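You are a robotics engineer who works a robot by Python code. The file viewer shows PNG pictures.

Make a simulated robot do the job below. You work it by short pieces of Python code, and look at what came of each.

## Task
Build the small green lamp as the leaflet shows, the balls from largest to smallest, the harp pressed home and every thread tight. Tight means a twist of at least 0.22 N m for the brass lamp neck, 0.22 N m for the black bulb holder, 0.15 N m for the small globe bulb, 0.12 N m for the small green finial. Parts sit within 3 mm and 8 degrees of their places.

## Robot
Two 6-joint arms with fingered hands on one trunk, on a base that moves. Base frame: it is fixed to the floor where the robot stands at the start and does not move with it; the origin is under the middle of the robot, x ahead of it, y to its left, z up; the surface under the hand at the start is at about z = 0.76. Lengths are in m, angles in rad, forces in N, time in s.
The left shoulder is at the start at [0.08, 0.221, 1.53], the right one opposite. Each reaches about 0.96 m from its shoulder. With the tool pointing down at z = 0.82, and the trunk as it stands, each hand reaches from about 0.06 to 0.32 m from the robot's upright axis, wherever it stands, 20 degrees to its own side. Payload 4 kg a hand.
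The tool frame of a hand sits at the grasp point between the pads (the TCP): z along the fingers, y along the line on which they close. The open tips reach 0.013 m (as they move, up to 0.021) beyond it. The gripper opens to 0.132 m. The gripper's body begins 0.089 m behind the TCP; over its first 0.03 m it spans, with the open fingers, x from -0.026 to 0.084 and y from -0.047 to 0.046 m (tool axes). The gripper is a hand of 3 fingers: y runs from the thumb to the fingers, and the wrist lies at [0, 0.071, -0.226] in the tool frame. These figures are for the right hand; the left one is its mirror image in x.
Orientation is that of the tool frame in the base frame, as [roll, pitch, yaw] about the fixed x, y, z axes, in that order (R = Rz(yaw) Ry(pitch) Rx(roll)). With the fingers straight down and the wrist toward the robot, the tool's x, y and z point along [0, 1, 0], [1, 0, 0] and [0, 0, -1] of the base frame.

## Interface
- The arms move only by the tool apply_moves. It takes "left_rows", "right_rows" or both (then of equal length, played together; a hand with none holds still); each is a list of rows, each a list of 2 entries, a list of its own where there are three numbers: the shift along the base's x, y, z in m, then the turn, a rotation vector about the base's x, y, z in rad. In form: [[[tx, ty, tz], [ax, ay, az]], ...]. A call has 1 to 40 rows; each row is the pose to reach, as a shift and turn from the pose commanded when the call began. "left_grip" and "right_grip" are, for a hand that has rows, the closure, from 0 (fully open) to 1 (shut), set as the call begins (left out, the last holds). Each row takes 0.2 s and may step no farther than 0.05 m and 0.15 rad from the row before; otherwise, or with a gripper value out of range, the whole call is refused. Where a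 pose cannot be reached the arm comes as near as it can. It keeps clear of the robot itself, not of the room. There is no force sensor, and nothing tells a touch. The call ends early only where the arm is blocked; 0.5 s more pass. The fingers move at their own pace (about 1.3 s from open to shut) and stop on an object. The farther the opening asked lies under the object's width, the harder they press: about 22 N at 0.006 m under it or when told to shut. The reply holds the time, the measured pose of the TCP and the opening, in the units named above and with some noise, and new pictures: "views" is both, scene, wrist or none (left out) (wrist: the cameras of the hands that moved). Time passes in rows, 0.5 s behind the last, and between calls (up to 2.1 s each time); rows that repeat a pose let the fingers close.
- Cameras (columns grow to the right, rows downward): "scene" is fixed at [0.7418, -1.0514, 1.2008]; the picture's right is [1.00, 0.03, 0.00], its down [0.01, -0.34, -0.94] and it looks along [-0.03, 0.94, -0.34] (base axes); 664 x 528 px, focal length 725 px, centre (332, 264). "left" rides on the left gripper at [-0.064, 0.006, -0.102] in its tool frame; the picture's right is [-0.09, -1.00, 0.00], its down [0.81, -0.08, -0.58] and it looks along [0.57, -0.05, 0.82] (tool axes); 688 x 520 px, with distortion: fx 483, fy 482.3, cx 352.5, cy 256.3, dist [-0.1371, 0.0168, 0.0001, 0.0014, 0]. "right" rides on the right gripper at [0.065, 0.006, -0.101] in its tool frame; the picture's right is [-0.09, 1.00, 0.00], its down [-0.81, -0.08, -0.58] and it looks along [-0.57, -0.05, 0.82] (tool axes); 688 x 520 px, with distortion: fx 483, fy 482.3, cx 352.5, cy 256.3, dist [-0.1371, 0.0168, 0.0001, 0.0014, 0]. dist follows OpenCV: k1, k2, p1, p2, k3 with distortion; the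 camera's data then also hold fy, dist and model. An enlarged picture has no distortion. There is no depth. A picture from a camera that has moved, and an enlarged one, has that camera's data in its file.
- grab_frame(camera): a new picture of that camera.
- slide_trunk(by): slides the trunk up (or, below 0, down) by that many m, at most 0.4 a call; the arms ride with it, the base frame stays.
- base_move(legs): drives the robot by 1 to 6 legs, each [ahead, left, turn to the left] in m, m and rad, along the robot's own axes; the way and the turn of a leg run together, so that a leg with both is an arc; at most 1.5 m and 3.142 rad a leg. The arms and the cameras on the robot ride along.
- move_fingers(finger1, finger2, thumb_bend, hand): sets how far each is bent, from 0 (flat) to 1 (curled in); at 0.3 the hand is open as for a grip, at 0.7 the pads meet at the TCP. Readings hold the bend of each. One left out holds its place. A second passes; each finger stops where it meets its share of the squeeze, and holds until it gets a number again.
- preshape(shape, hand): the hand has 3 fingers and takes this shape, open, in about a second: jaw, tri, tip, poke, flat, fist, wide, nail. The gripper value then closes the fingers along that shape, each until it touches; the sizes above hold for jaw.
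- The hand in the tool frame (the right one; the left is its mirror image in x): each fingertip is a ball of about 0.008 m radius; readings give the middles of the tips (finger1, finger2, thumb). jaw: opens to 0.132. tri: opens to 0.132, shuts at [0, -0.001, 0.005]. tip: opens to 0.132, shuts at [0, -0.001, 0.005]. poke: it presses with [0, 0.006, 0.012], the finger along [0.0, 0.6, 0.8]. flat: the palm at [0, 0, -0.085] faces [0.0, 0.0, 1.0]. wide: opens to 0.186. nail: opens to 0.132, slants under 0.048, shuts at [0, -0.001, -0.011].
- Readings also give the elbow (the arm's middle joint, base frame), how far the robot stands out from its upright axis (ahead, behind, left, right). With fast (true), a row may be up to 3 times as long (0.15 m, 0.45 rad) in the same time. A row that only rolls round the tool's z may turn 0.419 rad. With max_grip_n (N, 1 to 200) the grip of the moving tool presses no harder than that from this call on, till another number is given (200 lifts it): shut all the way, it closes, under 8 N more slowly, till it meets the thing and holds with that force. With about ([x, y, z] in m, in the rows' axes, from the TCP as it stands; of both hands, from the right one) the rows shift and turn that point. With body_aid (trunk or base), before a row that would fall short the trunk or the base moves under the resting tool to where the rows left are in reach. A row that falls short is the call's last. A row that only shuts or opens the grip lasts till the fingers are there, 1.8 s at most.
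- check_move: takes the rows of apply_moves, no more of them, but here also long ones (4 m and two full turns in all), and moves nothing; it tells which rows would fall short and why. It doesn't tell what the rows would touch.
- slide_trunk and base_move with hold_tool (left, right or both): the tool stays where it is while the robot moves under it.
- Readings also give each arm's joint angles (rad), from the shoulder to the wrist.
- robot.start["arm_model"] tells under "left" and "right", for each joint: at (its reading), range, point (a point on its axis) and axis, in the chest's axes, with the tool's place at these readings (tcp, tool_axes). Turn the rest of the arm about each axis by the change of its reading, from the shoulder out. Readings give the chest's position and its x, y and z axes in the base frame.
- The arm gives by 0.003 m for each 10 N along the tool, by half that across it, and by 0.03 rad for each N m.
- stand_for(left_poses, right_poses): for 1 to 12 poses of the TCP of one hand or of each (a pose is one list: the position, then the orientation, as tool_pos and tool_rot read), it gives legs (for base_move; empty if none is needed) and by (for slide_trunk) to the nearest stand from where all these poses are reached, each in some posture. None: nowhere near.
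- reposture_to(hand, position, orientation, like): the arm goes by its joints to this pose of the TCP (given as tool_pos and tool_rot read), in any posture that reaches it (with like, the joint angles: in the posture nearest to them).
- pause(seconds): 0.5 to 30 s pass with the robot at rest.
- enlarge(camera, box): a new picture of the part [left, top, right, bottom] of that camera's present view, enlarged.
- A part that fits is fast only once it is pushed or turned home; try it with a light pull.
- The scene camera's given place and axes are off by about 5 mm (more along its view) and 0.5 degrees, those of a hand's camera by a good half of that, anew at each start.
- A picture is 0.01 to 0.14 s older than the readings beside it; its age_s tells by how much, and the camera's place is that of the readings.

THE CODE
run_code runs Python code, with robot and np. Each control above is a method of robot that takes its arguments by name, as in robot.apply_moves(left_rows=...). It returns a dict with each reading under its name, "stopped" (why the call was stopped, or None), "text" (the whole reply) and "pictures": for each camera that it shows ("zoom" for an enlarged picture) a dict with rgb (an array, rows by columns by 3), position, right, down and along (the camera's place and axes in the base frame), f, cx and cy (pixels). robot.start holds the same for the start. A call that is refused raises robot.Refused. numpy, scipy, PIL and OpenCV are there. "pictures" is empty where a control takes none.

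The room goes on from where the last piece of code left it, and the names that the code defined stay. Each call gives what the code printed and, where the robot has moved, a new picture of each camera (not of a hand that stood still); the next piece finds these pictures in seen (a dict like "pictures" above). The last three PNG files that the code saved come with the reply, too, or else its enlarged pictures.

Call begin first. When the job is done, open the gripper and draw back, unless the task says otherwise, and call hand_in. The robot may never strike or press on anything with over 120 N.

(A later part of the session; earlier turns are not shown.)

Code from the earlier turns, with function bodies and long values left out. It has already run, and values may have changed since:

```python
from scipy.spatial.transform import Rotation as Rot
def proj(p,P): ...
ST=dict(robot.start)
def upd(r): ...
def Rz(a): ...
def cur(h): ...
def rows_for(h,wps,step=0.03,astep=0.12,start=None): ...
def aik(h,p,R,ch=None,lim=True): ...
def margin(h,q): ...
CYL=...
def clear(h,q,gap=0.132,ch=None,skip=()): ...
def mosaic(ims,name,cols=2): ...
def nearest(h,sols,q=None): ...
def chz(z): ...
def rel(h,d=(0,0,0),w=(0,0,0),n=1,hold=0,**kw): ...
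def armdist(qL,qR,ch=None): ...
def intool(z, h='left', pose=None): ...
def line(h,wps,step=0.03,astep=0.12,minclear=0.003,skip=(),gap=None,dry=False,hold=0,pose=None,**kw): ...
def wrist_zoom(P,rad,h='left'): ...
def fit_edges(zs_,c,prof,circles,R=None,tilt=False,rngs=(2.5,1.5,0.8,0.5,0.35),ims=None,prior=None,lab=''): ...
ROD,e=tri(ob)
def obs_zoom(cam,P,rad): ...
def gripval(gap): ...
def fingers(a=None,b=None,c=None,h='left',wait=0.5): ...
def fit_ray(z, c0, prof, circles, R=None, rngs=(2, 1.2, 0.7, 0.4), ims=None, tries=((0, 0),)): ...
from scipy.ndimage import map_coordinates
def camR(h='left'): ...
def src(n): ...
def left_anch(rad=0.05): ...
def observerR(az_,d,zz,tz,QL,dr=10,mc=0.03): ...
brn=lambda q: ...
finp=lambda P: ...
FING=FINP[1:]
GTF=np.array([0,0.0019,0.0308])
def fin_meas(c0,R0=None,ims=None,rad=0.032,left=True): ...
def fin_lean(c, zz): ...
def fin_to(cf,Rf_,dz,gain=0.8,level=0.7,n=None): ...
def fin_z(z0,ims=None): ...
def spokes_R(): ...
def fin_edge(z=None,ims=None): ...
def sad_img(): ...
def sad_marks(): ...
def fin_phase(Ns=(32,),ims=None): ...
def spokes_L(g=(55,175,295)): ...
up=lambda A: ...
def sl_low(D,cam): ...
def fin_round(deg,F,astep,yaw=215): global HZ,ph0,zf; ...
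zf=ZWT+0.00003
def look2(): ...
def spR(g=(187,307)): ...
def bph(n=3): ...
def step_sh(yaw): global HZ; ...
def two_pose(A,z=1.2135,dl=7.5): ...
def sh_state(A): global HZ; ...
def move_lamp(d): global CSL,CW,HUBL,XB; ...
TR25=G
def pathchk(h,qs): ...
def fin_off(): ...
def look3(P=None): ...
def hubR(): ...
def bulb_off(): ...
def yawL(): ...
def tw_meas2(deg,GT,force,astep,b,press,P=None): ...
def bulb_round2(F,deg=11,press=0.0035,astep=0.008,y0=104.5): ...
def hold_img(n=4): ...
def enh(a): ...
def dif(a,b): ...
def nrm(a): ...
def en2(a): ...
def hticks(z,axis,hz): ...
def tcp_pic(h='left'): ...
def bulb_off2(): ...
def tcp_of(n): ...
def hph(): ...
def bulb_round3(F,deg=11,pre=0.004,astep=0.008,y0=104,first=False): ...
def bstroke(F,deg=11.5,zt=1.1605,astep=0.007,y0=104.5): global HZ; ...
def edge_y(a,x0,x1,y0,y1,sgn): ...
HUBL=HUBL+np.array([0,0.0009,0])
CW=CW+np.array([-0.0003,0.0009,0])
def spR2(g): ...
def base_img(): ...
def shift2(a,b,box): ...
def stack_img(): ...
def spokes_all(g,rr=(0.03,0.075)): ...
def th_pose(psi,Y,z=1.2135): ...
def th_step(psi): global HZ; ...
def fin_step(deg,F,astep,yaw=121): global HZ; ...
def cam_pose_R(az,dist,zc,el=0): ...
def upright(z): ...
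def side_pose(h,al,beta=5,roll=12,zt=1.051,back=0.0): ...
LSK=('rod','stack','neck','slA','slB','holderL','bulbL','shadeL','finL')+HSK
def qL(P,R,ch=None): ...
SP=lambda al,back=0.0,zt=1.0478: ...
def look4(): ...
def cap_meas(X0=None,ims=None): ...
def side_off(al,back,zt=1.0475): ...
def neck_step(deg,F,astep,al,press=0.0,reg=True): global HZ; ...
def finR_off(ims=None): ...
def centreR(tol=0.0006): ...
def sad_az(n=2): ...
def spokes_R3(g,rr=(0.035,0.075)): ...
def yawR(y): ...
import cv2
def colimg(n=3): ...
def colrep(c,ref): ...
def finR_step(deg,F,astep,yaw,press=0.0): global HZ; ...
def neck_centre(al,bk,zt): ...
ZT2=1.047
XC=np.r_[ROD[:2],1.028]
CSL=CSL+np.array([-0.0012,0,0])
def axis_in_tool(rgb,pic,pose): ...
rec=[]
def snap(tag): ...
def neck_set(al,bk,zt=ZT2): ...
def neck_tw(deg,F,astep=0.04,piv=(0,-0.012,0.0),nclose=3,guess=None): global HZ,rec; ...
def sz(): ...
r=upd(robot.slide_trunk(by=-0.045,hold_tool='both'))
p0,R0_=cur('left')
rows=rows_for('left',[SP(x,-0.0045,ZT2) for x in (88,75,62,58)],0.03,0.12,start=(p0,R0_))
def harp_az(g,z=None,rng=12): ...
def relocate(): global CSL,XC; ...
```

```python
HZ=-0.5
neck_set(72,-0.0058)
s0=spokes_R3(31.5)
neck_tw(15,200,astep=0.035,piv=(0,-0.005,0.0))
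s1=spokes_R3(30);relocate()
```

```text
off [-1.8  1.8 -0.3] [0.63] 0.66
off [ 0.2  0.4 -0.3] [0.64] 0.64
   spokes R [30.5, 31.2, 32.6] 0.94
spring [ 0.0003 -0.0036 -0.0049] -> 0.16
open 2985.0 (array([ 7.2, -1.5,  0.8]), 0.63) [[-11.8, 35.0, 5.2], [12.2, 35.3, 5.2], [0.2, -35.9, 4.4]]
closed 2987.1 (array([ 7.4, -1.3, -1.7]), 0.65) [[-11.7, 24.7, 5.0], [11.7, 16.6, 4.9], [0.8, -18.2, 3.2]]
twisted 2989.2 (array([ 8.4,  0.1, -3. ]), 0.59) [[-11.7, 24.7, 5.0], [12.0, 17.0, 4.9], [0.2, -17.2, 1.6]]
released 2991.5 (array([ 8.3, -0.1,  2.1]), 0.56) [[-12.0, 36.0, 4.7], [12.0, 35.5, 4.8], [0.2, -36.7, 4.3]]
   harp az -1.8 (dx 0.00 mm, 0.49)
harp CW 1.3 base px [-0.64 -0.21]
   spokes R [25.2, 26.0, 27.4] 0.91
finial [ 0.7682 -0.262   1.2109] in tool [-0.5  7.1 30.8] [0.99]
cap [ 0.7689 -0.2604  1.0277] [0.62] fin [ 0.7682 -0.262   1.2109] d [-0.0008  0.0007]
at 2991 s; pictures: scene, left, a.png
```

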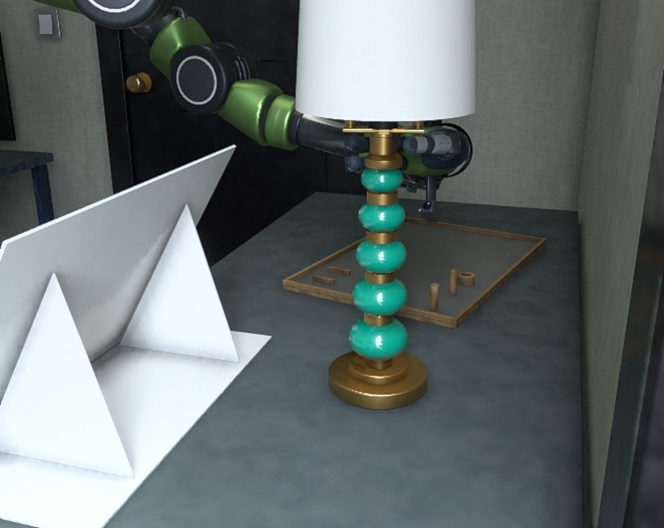

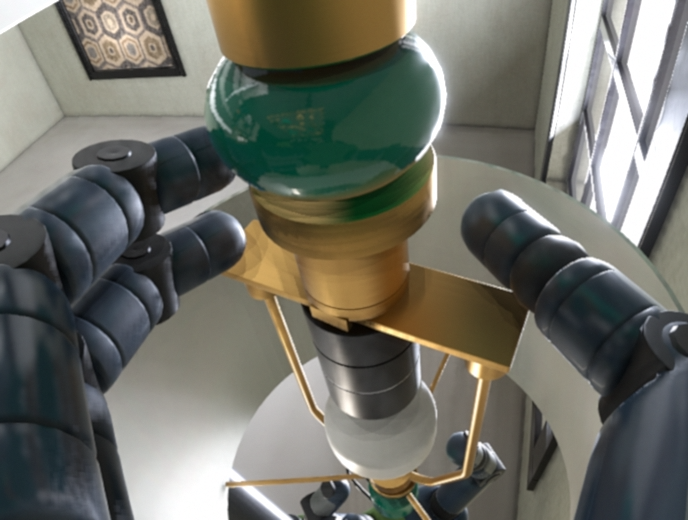

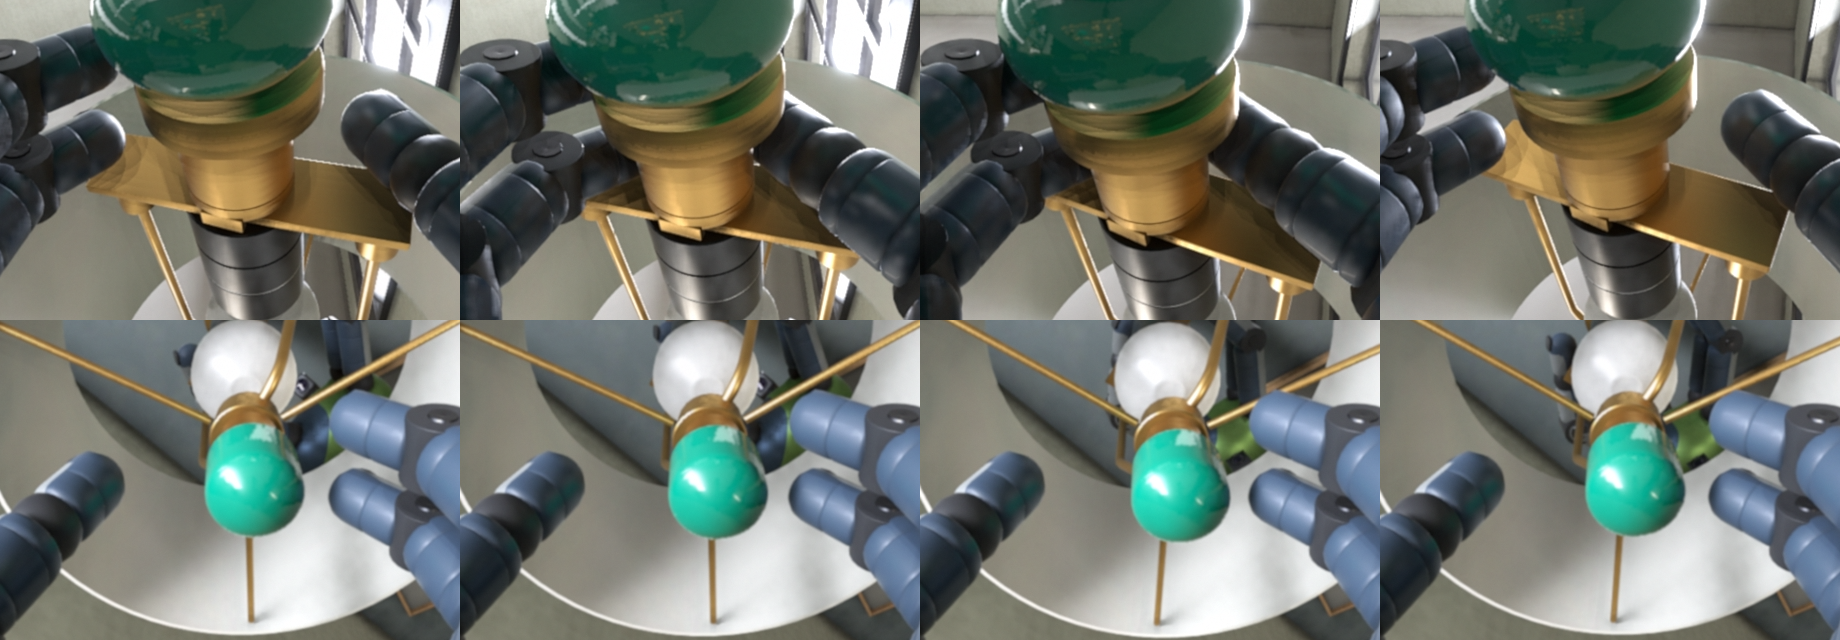

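```python
import types
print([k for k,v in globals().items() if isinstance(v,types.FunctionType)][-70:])
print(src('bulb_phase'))
zs=[obs_zoom('scene',np.r_[ROD[:2],0.772],0.062) for i in range(8)];bi=np.mean([z['rgb'].astype(np.float32) for z in zs],0)
hp=bi.mean(2);hp=hp-cv2.GaussianBlur(hp,(0,0),6)
mosaic([bi.astype(np.uint8),np.clip(128+hp*25,0,255).astype(np.uint8)[...,None].repeat(3,2)],'/tmp/a.png',2)
```

```text
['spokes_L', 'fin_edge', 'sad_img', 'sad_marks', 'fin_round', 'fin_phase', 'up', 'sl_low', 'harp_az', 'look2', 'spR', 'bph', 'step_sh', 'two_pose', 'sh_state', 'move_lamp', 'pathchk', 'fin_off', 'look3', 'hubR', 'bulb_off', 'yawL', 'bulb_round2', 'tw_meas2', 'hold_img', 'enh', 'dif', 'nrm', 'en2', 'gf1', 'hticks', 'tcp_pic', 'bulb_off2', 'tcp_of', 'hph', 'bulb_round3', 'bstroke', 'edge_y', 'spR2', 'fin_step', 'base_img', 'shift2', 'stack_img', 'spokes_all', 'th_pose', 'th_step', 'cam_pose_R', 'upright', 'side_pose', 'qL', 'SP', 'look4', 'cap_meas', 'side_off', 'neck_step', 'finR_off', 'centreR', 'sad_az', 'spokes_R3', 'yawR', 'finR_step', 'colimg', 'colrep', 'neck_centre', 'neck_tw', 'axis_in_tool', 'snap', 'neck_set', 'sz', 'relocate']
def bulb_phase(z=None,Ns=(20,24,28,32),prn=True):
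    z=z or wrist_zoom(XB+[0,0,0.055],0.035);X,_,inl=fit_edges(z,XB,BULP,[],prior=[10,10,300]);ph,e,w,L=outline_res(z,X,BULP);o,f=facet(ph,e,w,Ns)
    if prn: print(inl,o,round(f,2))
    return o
at 2991 s; pictures: a.png
```

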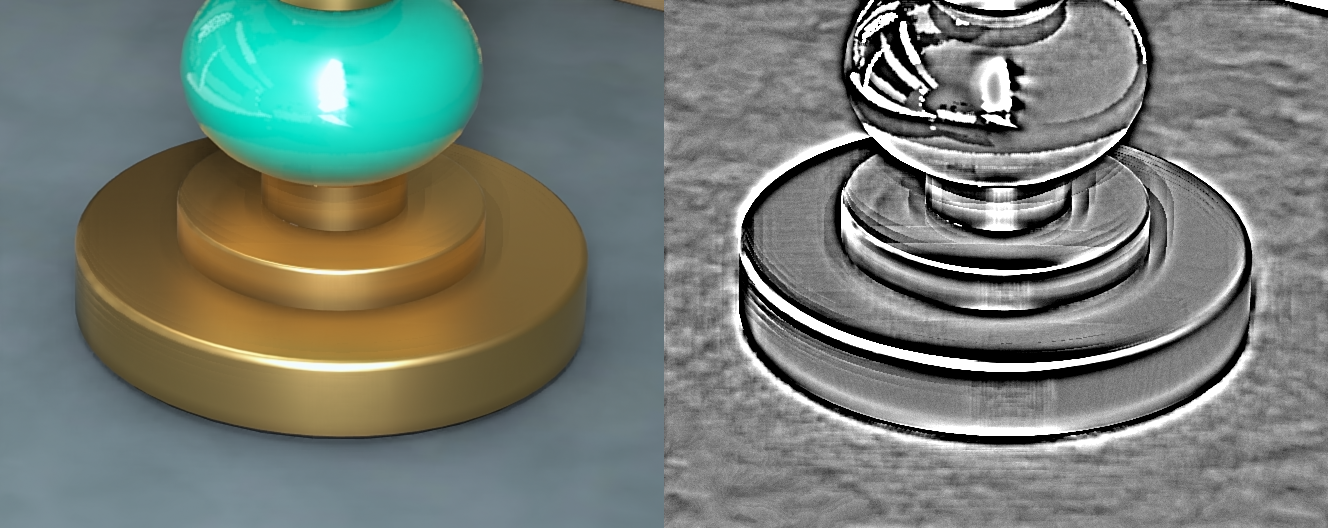

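```python
HZ=-5.7
line('left',[SP(a,0.0,1.046) for a in (65,80,92,100)],step=0.012,astep=0.1,skip=LSK,hold=1)
neck_set(100,-0.0058)
centreR();fingers(0.58,0.58,0.58,h='right')
print(ST['chest position'],ST['right_joint angles'],ST['left_joint angles'])
s0=spokes_R3(26)
```

```text
line 10 clear (0.039, 'board') margin 0.16 arms 0.171
off [ 2.4 -6.6 -0.1] [0.7] 0.63
Traceback (most recent call last):
  File "code475", line 3, in <module>
    neck_set(100,-0.0058)
    ~~~~~~~~^^^^^^^^^^^^^
  File "code464", line 3, in neck_set
    rel('left',w=w,n=n,hold=1,about=(np.r_[ROD[:2],p[2]]-p).tolist());neck_centre(al,bk,zt)
                                                                      ~~~~~~~~~~~^^^^^^^^^^
  File "code459", line 6, in neck_centre
    e=side_off(al,bk,zt)
  File "code429", line 3, in side_off
    X,inl,g=cap_meas();p,R=cur('left');P,_=SP(al,back,zt);e=(P+(X-XC))-p;print('off',(e*1000).round(1),inl,g);assert inl[0]>0.45 and np.linalg.norm(e)<0.006;return e
                                                                                                                     ^^^^^^^^^^^^^^^^^^^^^^^^^^^^^^^^^^^^^^^
AssertionError
at 2995 s; pictures: scene, left, 6767_zoom.png
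```

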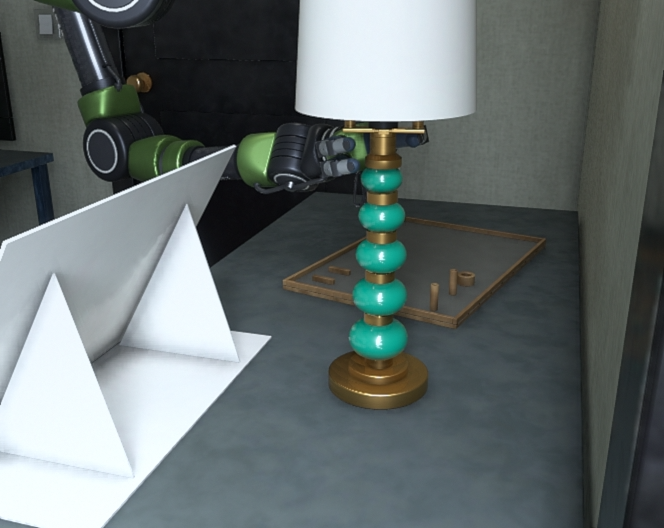

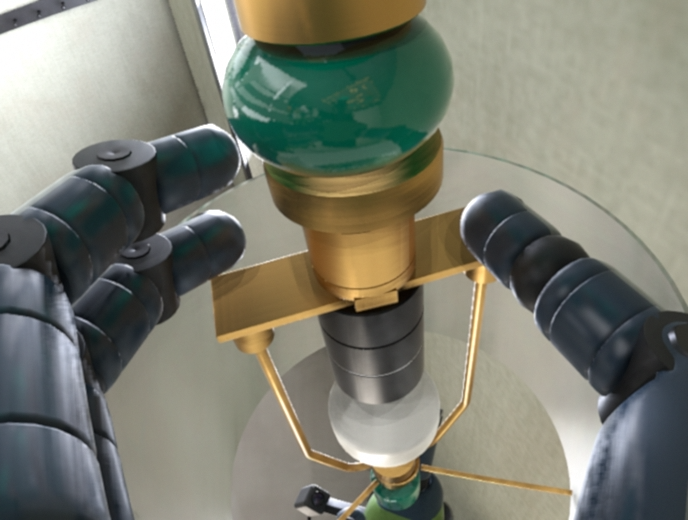

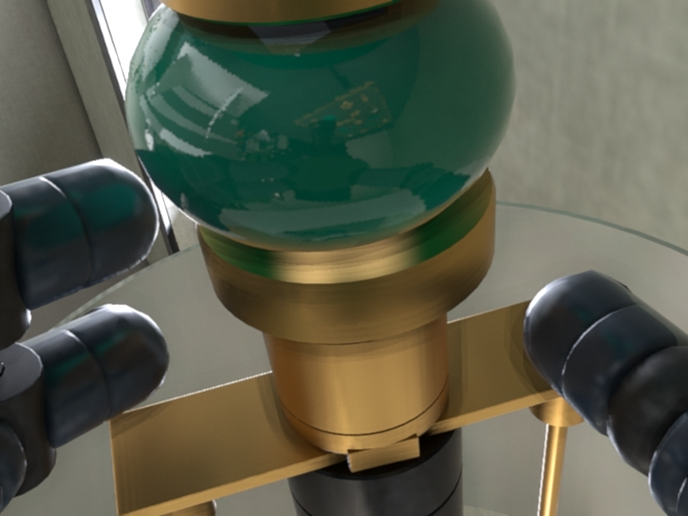

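```python
line('left',[SP(100,-0.005,1.0465)],step=0.012,skip=LSK,hold=1)
neck_centre(100,-0.0052,ZT2)
X,e,inl=finR_off();d=e-GTF;rel('right',cur('right')[1]@d*0.8,hold=1)
centreR();fingers(0.58,0.58,0.58,h='right')
print(ST['chest position'],ST['right_joint angles'],ST['left_joint angles'])
s0=spokes_R3(26)
```

```text
line 1 clear (0.036, 'board') margin 0.54 arms 0.175
off [ 0.8 -1.9  1.2] [0.6] 0.61
off [0.5 0.1 1.1] [0.63] 0.59
off [0.5 0.6 0.5] [0.63] 0.58
off [-0.5 -0.1  0.6] [0.66] 0.59
finial [ 0.7684 -0.2619  1.2108] in tool [-0.7  7.1 30.9] [0.98]
finial [ 0.7683 -0.262   1.2113] in tool [-1.3  3.3 30.4] [0.99]
finial [ 0.7689 -0.2618  1.2113] in tool [-0.5  2.7 30.4] [1.0]
finial [ 0.7679 -0.2629  1.2107] in tool [ 0.5  0.9 30.9] [0.99]
tips [[12.0, 30.0, 4.8], [-12.4, 30.2, 5.4], [0.1, -31.6, 3.3]] [0.57, 0.57, 0.56]
[0.1171, 0.0027, 1.3326] [-0.332, 1.169, 0.0, 1.319, -0.646, -1.988, -2.536] [-0.262, 0.264, 0.0, 1.456, 2.353, -0.185, 2.34]
   spokes R [25.3, 26.1, 27.3] 0.96
at 3001 s; pictures: scene, right, left, 6788_zoom.png, 6791_zoom.png, 6797_zoom.png
```

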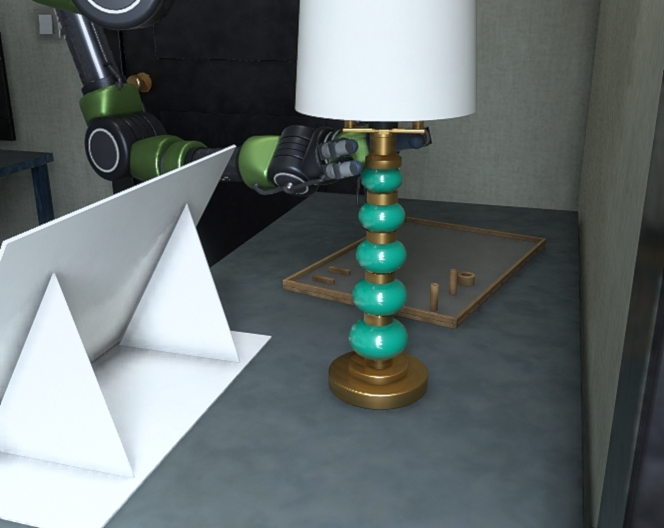

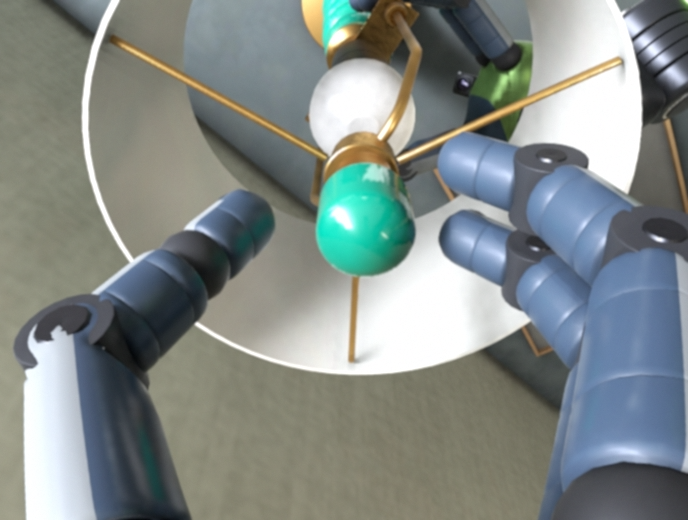

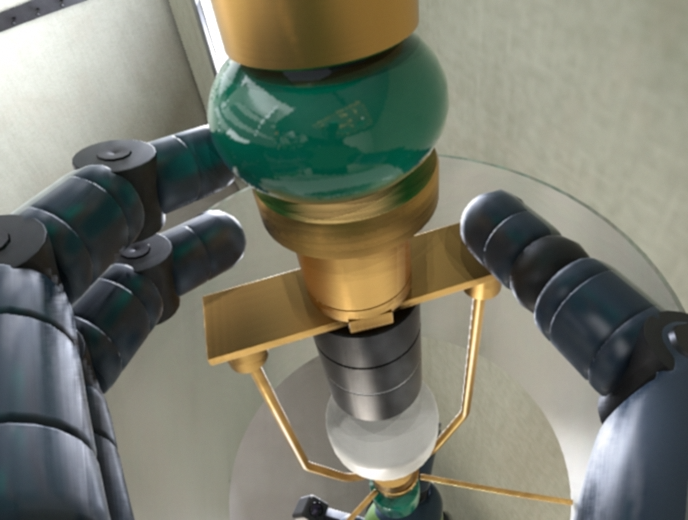

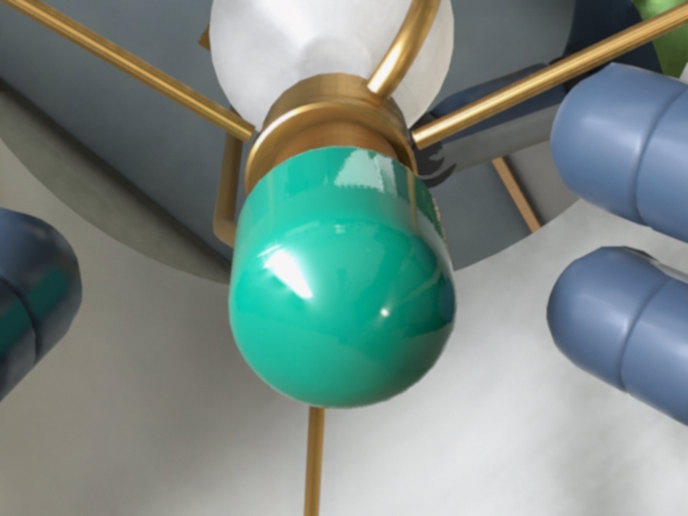

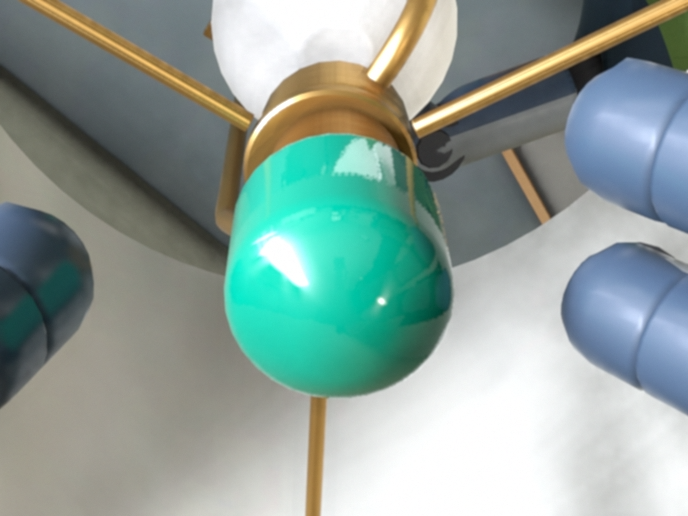

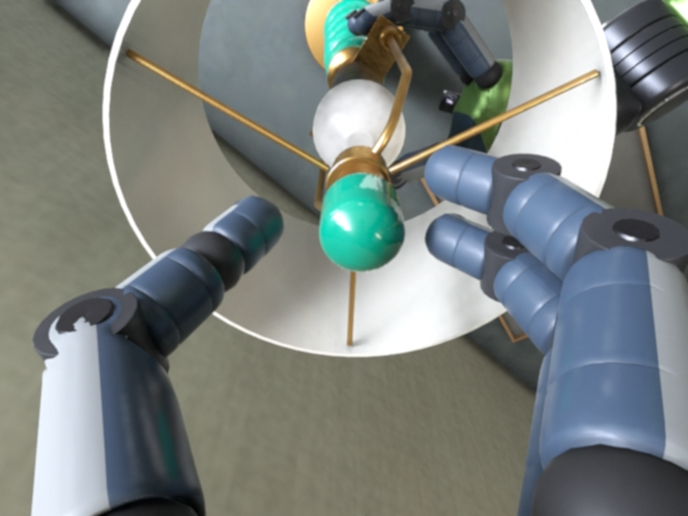

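```python
def neck_tw2(deg,F=200,astep=0.04,piv=(0,-0.005,0.0),press=0.003,rdeg=0.0):
    global rec
    b0=base_img();rec=[]
    POSE=cur('left');PIC=intool(robot.grab_frame(camera='left')['pictures']['left'],'left',POSE);R1=POSE[1];n=max(2,int(np.ceil(np.radians(abs(deg))/astep)))
    snap('open');Z0=[[0,0,0],[0,0,0]]
    upd(robot.apply_moves(right_rows=[Z0]*3+[[[0,0,-press*i/2],[0,0,-np.radians(rdeg)*i/2]] for i in(1,2)],right_grip=1.0,max_grip_n=200))
    upd(robot.apply_moves(left_rows=[Z0]*3,left_grip=1.0,max_grip_n=F));snap('closed')
    rows=[[[0,0,0],[0,0,-np.radians(deg)*i/n]] for i in range(1,n+1)]
    r=upd(robot.apply_moves(left_rows=rows,about=(R1@np.array(piv)).tolist(),views='wrist'));snap('twisted');print('R tips',ST['right_fingertips'],r['stopped'])
    z=r['pictures']['left'];A=np.array([z['right'],z['down'],z['along']]).T
    upd(robot.apply_moves(left_rows=[Z0]*3,right_rows=[Z0]*3,left_grip=gripval(0.054),right_grip=gripval(0.046)));upd(robot.pause(seconds=0.6));B,_=camR('left');snap('released')
    rel('right',[0,0,press],hold=1)
    w=Rot.from_matrix(B@A.T).as_rotvec();T=-w[2]/0.03;print('spring',w.round(4),'-> %.2f'%T)
    for tag,t,a,b,tips in rec:
        try: print(tag,t,axis_in_tool(a,PIC,POSE),tips)
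        except Exception as e: print(tag,'ERR',tips)
    mosaic([r[2][100:420,120:580] for r in rec]+[r[3][60:380,130:590] for r in rec],'/tmp/a.png',4)
    print('base px',shift2(b0,base_img(),(60,300,600,528)));return T
neck_tw2(15)
s1=spokes_R3(25);relocate()
```

```text
R tips [[0.0125, 0.0027, 0.0042], [-0.0119, -0.0006, 0.0031], [-0.0008, -0.0043, 0.0024]] None
spring [-0.0006 -0.0021  0.0024] -> -0.08
open 3000.7 (array([ 7.8, -0.9,  1.7]), 0.65) [[-12.0, 36.0, 4.7], [12.0, 35.5, 4.8], [0.2, -36.7, 4.3]]
closed 3004.4 (array([ 8.1, -0.4, -0.1]), 0.65) [[-11.9, 28.0, 4.8], [11.6, 19.0, 5.3], [0.1, -17.0, 2.7]]
twisted 3006.6 (array([-0.8,  4.3,  8.4]), 0.31) [[-11.6, 12.4, 4.4], [12.0, -0.7, 2.0], [0.2, -0.5, 0.1]]
released 3010.2 (array([13.3, -5.5, -2.6]), 0.43) [[-12.1, 34.8, 4.7], [12.6, 35.0, 5.3], [0.1, -36.4, 4.6]]
base px [  2.67 -59.73]
   spokes R [5.0, 21.7, 44.9] 0.3
finial [ 0.7595 -0.2594  1.209 ] in tool [ 7.   6.  31.9] [0.36]
cap [ 0.7669 -0.2587  1.0297] [0.33] fin [ 0.7595 -0.2594  1.209 ] d [-0.0054  0.0022]
Traceback (most recent call last):
  File "code477", line 20, in <module>
    s1=spokes_R3(25);relocate()
                     ~~~~~~~~^^
  File "code472", line 11, in relocate
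    X,inl,g=cap_meas();Xf,_,i2=finR_off();d=((X-XC)+(Xf-HUBL))[:2]/2;print('cap',X,inl,'fin',Xf,'d',d);assert inl[0]>0.45 and np.linalg.norm(d)<0.008
                                                                                                              ^^^^^^^^^^^^^^^^^^^^^^^^^^^^^^^^^^^^^^^
AssertionError
at 3011 s; pictures: scene, left, a.png
```

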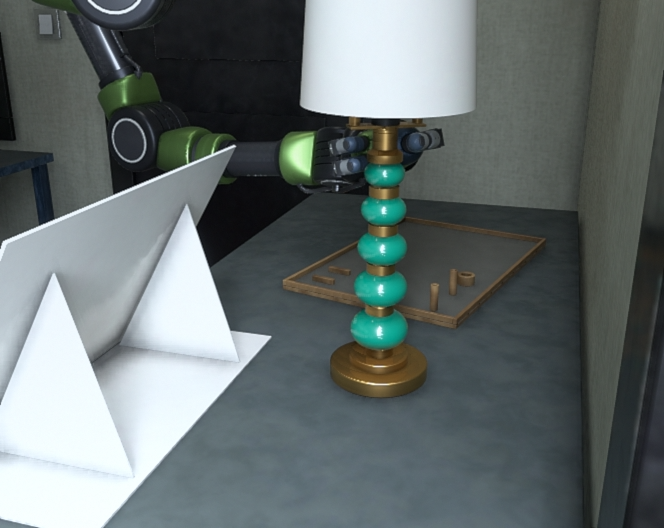

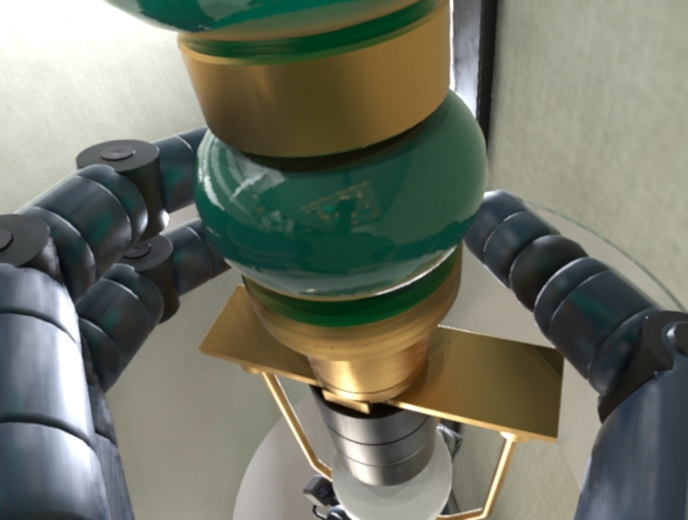

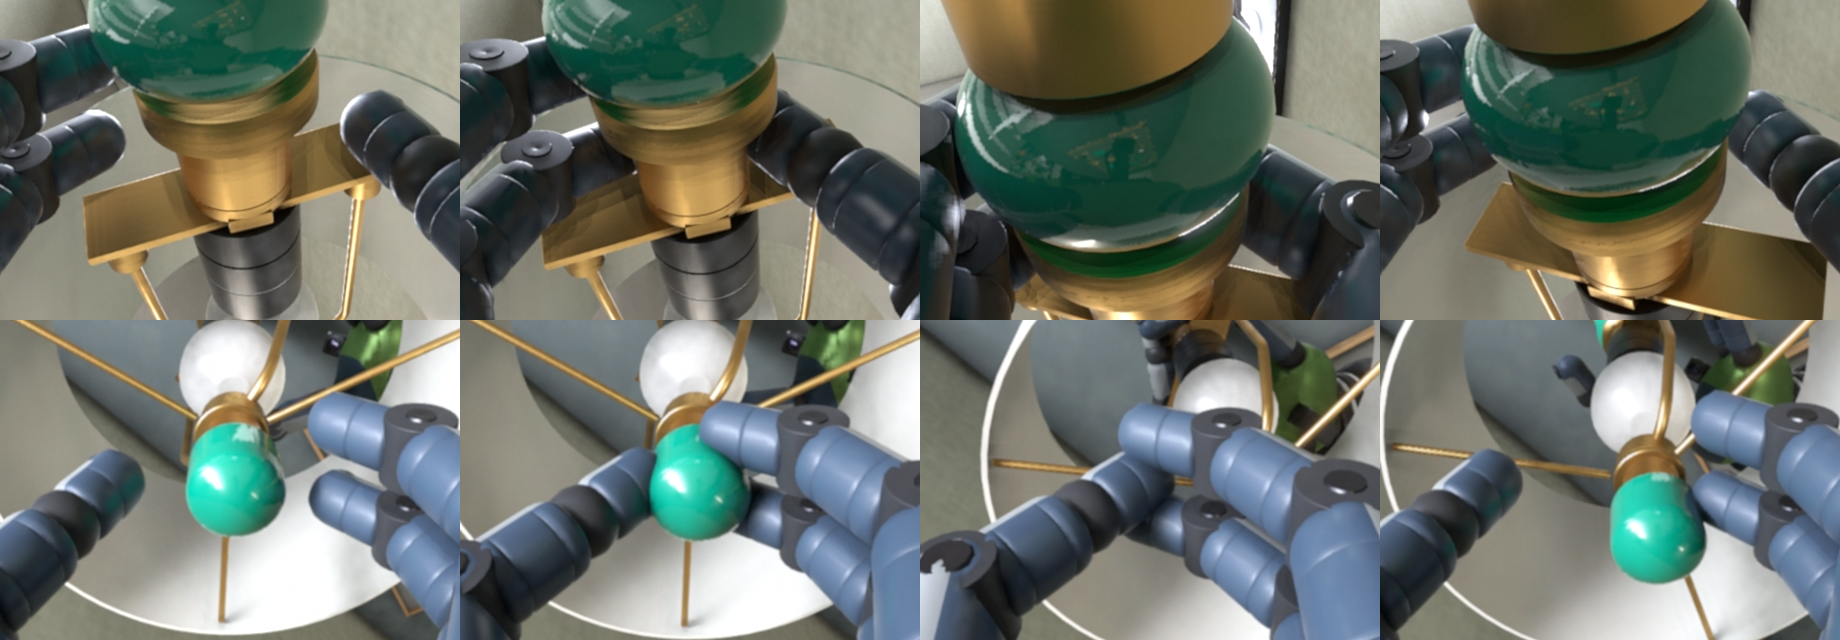

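```python
fingers(0.45,0.45,0.45,h='right');fingers(0.47,0.47,0.47,h='left');upd(robot.pause(seconds=1.0))
print(ST['left_tool_pos'],ST['right_tool_pos'],ST['chest position'])
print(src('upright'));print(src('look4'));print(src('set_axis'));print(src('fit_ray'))
```

```text
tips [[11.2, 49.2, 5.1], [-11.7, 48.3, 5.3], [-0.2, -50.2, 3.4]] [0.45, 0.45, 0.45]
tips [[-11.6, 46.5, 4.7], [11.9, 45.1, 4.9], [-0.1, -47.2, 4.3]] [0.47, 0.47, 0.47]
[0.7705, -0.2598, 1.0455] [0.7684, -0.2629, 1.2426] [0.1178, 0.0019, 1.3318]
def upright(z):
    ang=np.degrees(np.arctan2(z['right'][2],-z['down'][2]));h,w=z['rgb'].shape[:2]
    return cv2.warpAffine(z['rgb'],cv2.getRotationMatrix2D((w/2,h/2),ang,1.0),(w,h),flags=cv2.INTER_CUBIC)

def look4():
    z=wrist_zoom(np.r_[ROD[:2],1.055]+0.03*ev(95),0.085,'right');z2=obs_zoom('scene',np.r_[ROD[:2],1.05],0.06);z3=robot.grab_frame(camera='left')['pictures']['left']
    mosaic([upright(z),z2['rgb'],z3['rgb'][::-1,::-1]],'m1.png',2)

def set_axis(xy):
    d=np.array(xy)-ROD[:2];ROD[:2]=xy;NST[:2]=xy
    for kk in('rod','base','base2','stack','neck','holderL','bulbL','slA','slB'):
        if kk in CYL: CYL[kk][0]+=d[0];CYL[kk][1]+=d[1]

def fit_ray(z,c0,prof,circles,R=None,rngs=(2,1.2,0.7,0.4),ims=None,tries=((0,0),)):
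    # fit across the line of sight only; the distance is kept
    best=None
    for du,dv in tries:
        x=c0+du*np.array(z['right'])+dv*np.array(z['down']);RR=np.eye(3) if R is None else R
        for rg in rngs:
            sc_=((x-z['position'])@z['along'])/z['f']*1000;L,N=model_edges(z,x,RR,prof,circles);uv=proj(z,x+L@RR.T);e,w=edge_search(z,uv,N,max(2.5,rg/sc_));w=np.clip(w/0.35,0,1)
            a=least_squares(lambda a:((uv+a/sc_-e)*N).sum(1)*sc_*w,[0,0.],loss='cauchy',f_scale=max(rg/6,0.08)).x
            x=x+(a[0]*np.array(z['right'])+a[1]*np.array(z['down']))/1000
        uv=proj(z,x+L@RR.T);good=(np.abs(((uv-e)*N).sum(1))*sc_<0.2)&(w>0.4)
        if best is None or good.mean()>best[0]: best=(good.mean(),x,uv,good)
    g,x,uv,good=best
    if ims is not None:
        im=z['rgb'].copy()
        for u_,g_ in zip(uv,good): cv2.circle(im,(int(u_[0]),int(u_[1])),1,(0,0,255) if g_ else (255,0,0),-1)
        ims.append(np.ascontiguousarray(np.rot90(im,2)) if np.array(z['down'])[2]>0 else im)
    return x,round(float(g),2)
at 3016 s; pictures: scene, right, left
```

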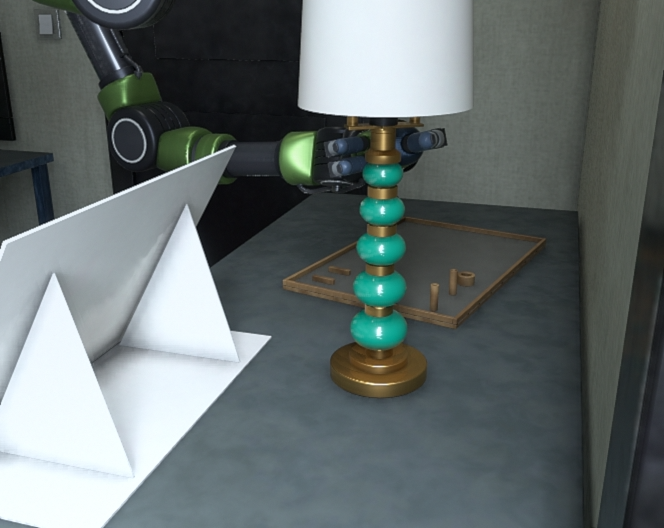

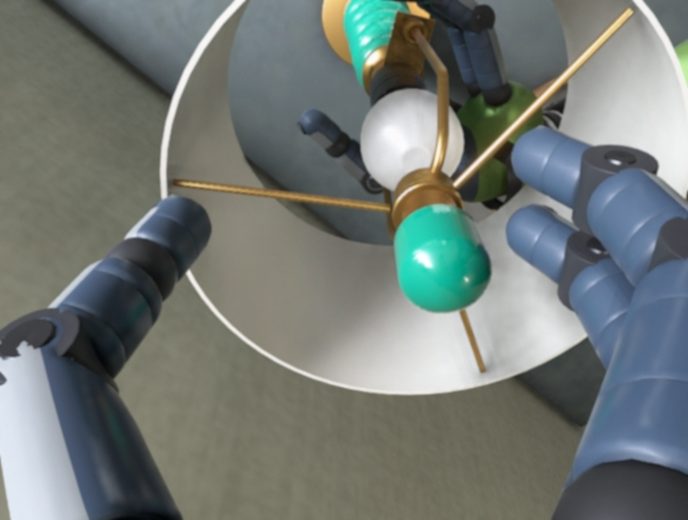

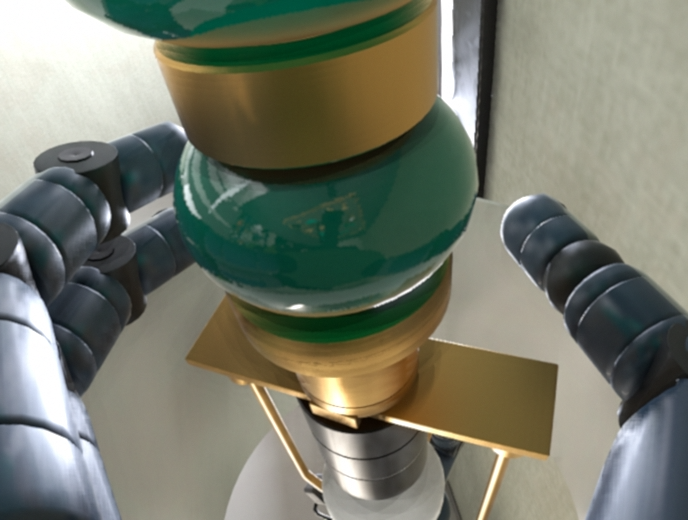

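```python
p,R=cur('left');bk=-R[:,2]
line('left',[(p+np.array([0,0,-0.002])+bk*0.01,R),(p+np.array([0,0,-0.002])+bk*0.055,R)],step=0.012,skip=LSK,hold=1)
best=None
for g in ((-0.003,0.018),(-0.003,0.024),(0,0.021)):
    X0=np.r_[HUBL[:2]+g,zf];z=wrist_zoom(X0+[0,0,0.025],0.035,'right');x,gd=fit_ray(z,X0,FING,[],tries=TR25);X,_,inl=fit_edges(z,x,FING,[],prior=[10,10,300]);print(X,inl,gd)
    if best is None or inl[0]>best[0]: best=(inl[0],X)
d=(best[1]-HUBL)[:2];print('d',d)
X,inl,g=cap_meas(XC+np.r_[d,0]);print('cap',X,inl,g,(X-XC))
```

```text
line 5 clear (0.089, 'board') margin 0.17 arms 0.178
[ 0.7649 -0.2405  1.2102] [0.57] 0.59
[ 0.7686 -0.2355  1.2112] [0.98] 0.76
[ 0.7686 -0.2355  1.2112] [0.99] 0.92
d [0.0008 0.0266]
cap [ 0.7703 -0.2341  1.0282] [0.72] 0.71 [0.0011 0.0263 0.0002]
at 3017 s; pictures: scene, left, 6847_zoom.png, 6849_zoom.png, 6851_zoom.png
```

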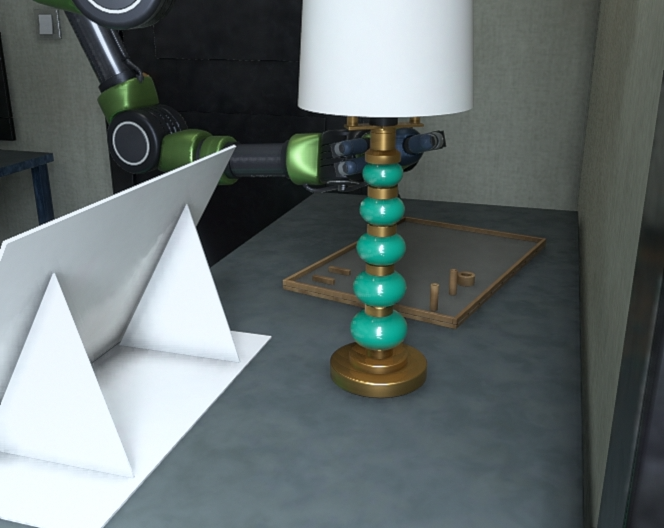

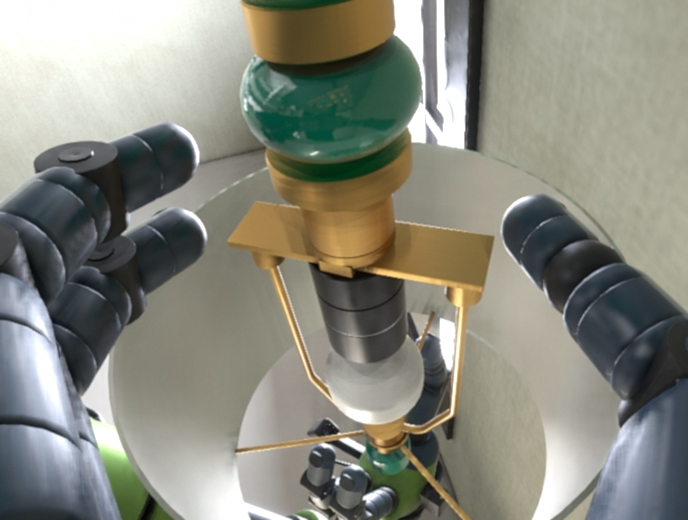

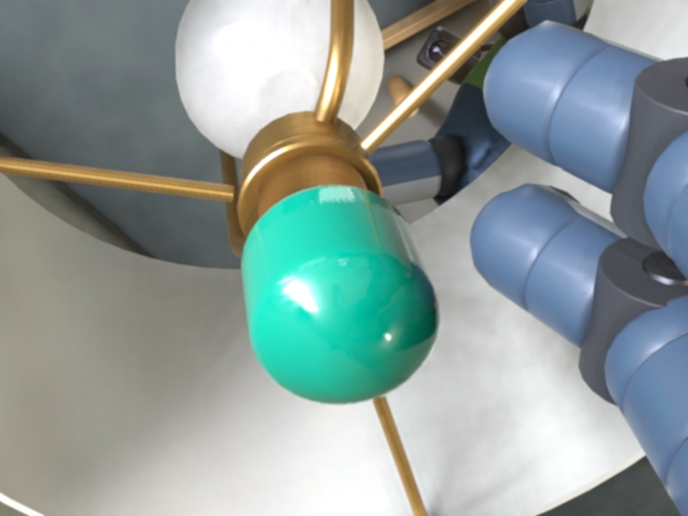

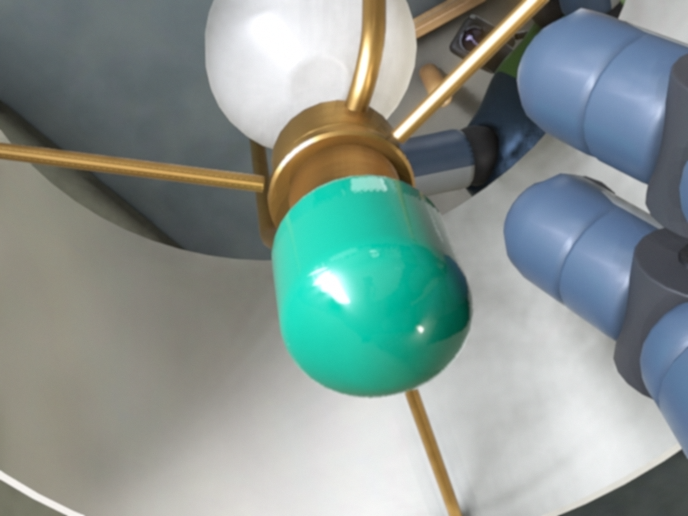

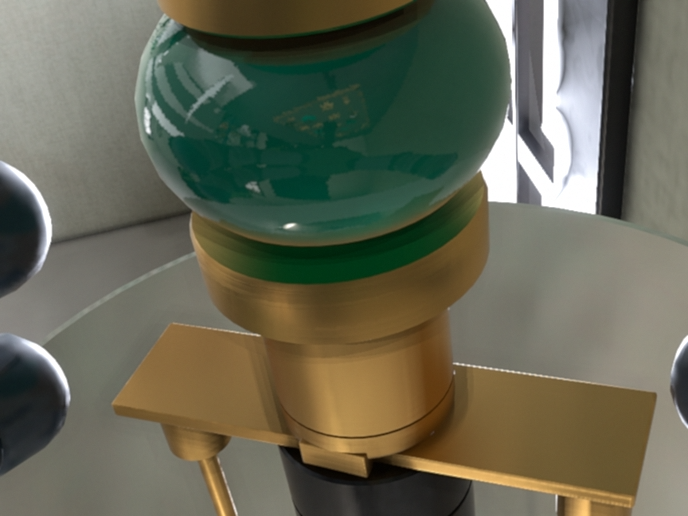

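```python
move_lamp(np.array([0.001,0.0264,0]));XC=np.r_[ROD[:2],1.028];print(ROD,HUBL,CW,CSL)
for k in ('RODS','RODP','REF','AXT','NST'):
    v=globals()[k];print(k,np.round(v,4) if isinstance(v,np.ndarray) and v.size<8 else type(v))
print(CYL['base'],CYL['base2'] if 'base2' in CYL else None)
HZ=harp_az(20,rng=18);s=spokes_R3(HZ+31)
zs=[obs_zoom('scene',np.r_[ROD[:2],z],r)['rgb'] for z,r in ((1.06,0.1),(1.035,0.045),(0.93,0.07),(0.81,0.07))]
mosaic(zs,'/tmp/a.png',2)
```

```text
[ 0.7703 -0.234   1.0585] [ 0.7688 -0.2357  1.203 ] [ 0.7691 -0.2352  1.209 ] [ 0.77   -0.2344  1.0838]
RODS <class 'list'>
RODP <class 'list'>
REF <class 'tuple'>
AXT [ 0.0209  0.0006 -0.9998]
NST [ 0.7703 -0.234   1.0799]
[np.float64(0.7715220412670358), np.float64(-0.23478284551178671), 0.058, 0.777] [np.float64(0.7715220412670358), np.float64(-0.23478284551178671), 0.036, 0.788]
   harp az 15.9 (dx 0.76 mm, 0.47)
   spokes R [49.5, 49.1, 51.5] 0.62
at 3017 s; pictures: a.png
```

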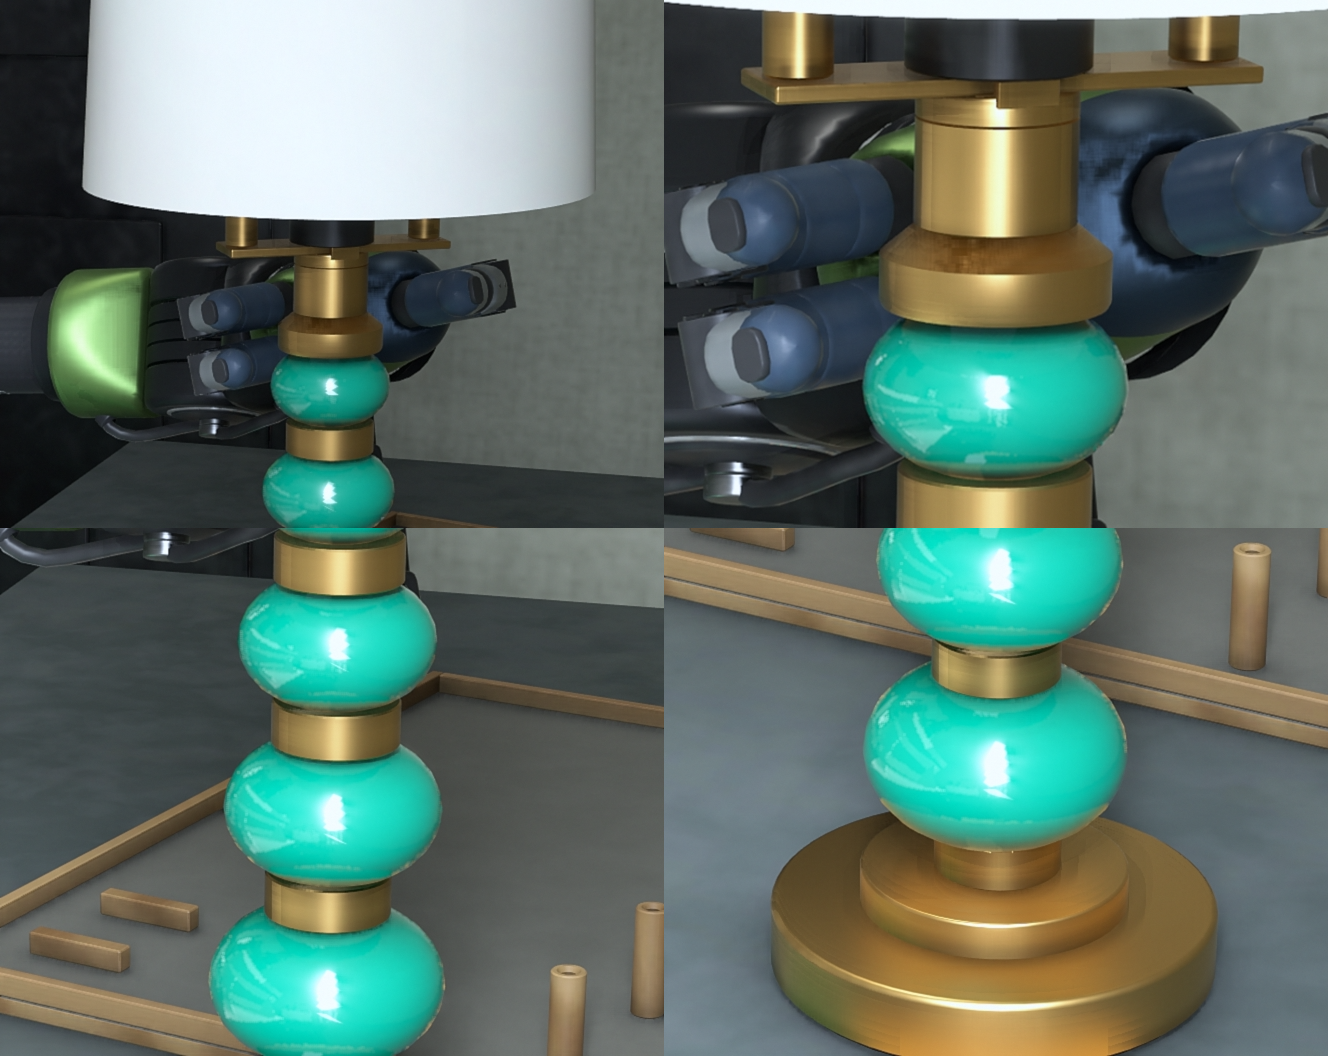

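```python
line('left',[SP(88,0.06,1.044),SP(90,0.15,1.044)],step=0.02,skip=LSK,hold=1)
X0=np.r_[HUBL[:2],zf];p,R=cur('right');line('right',[(X0-R@GTF+[0,0,0.0],R)],step=0.008,skip=LSK,hold=1)
for zt_ in (1.38,1.428):
    ch=chz(zt_);qrr=nearest('right',aik('right',*cur('right'),ch=ch),np.array(ST['right_joint angles']));qll=nearest('left',aik('left',*cur('left'),ch=ch),np.array(ST['left_joint angles']))
    print(zt_,qrr.round(2),margin('right',qrr),qll.round(2),margin('left',qll),clear('left',qll,0.08,ch),armdist(qll,qrr))
r=upd(robot.slide_trunk(by=1.428-ST['chest position'][2],hold_tool='both'));print(r['stopped'],ST['chest position'],ST['left_tool_pos'],ST['right_tool_pos'],ST['right_tool_rot'])
finR_off()
```

```text
line 7 clear (0.093, 'board') margin 0.07 arms 0.188
line 4 clear (0.139, 'board') margin 0.02 arms 0.222
1.38 [-0.37  1.08  0.    1.33 -0.65 -1.94 -2.46] 0.06450692917789258 [ 0.17  0.21  0.    1.31  2.   -0.81  2.75] 0.24787754096592884 (0.051, 'shadeL') 0.22672312294890637
1.428 [-0.37  0.99  0.    1.36 -0.63 -1.89 -2.42] 0.11649956237031933 [ 0.17  0.25  0.    1.11  2.12 -0.89  2.57] 0.4328865588205195 (0.051, 'shadeL') 0.22671773324120015
None [0.1188, 0.0028, 1.4263] [0.7701, -0.0791, 1.0178] [0.7697, -0.2391, 1.242] [-3.141, 0.0, -2.553]
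finial [ 0.7699 -0.2357  1.2117] in tool [-2.   2.8 30.3] [0.99]
at 3023 s; pictures: scene, right, left, 6871_zoom.png
```

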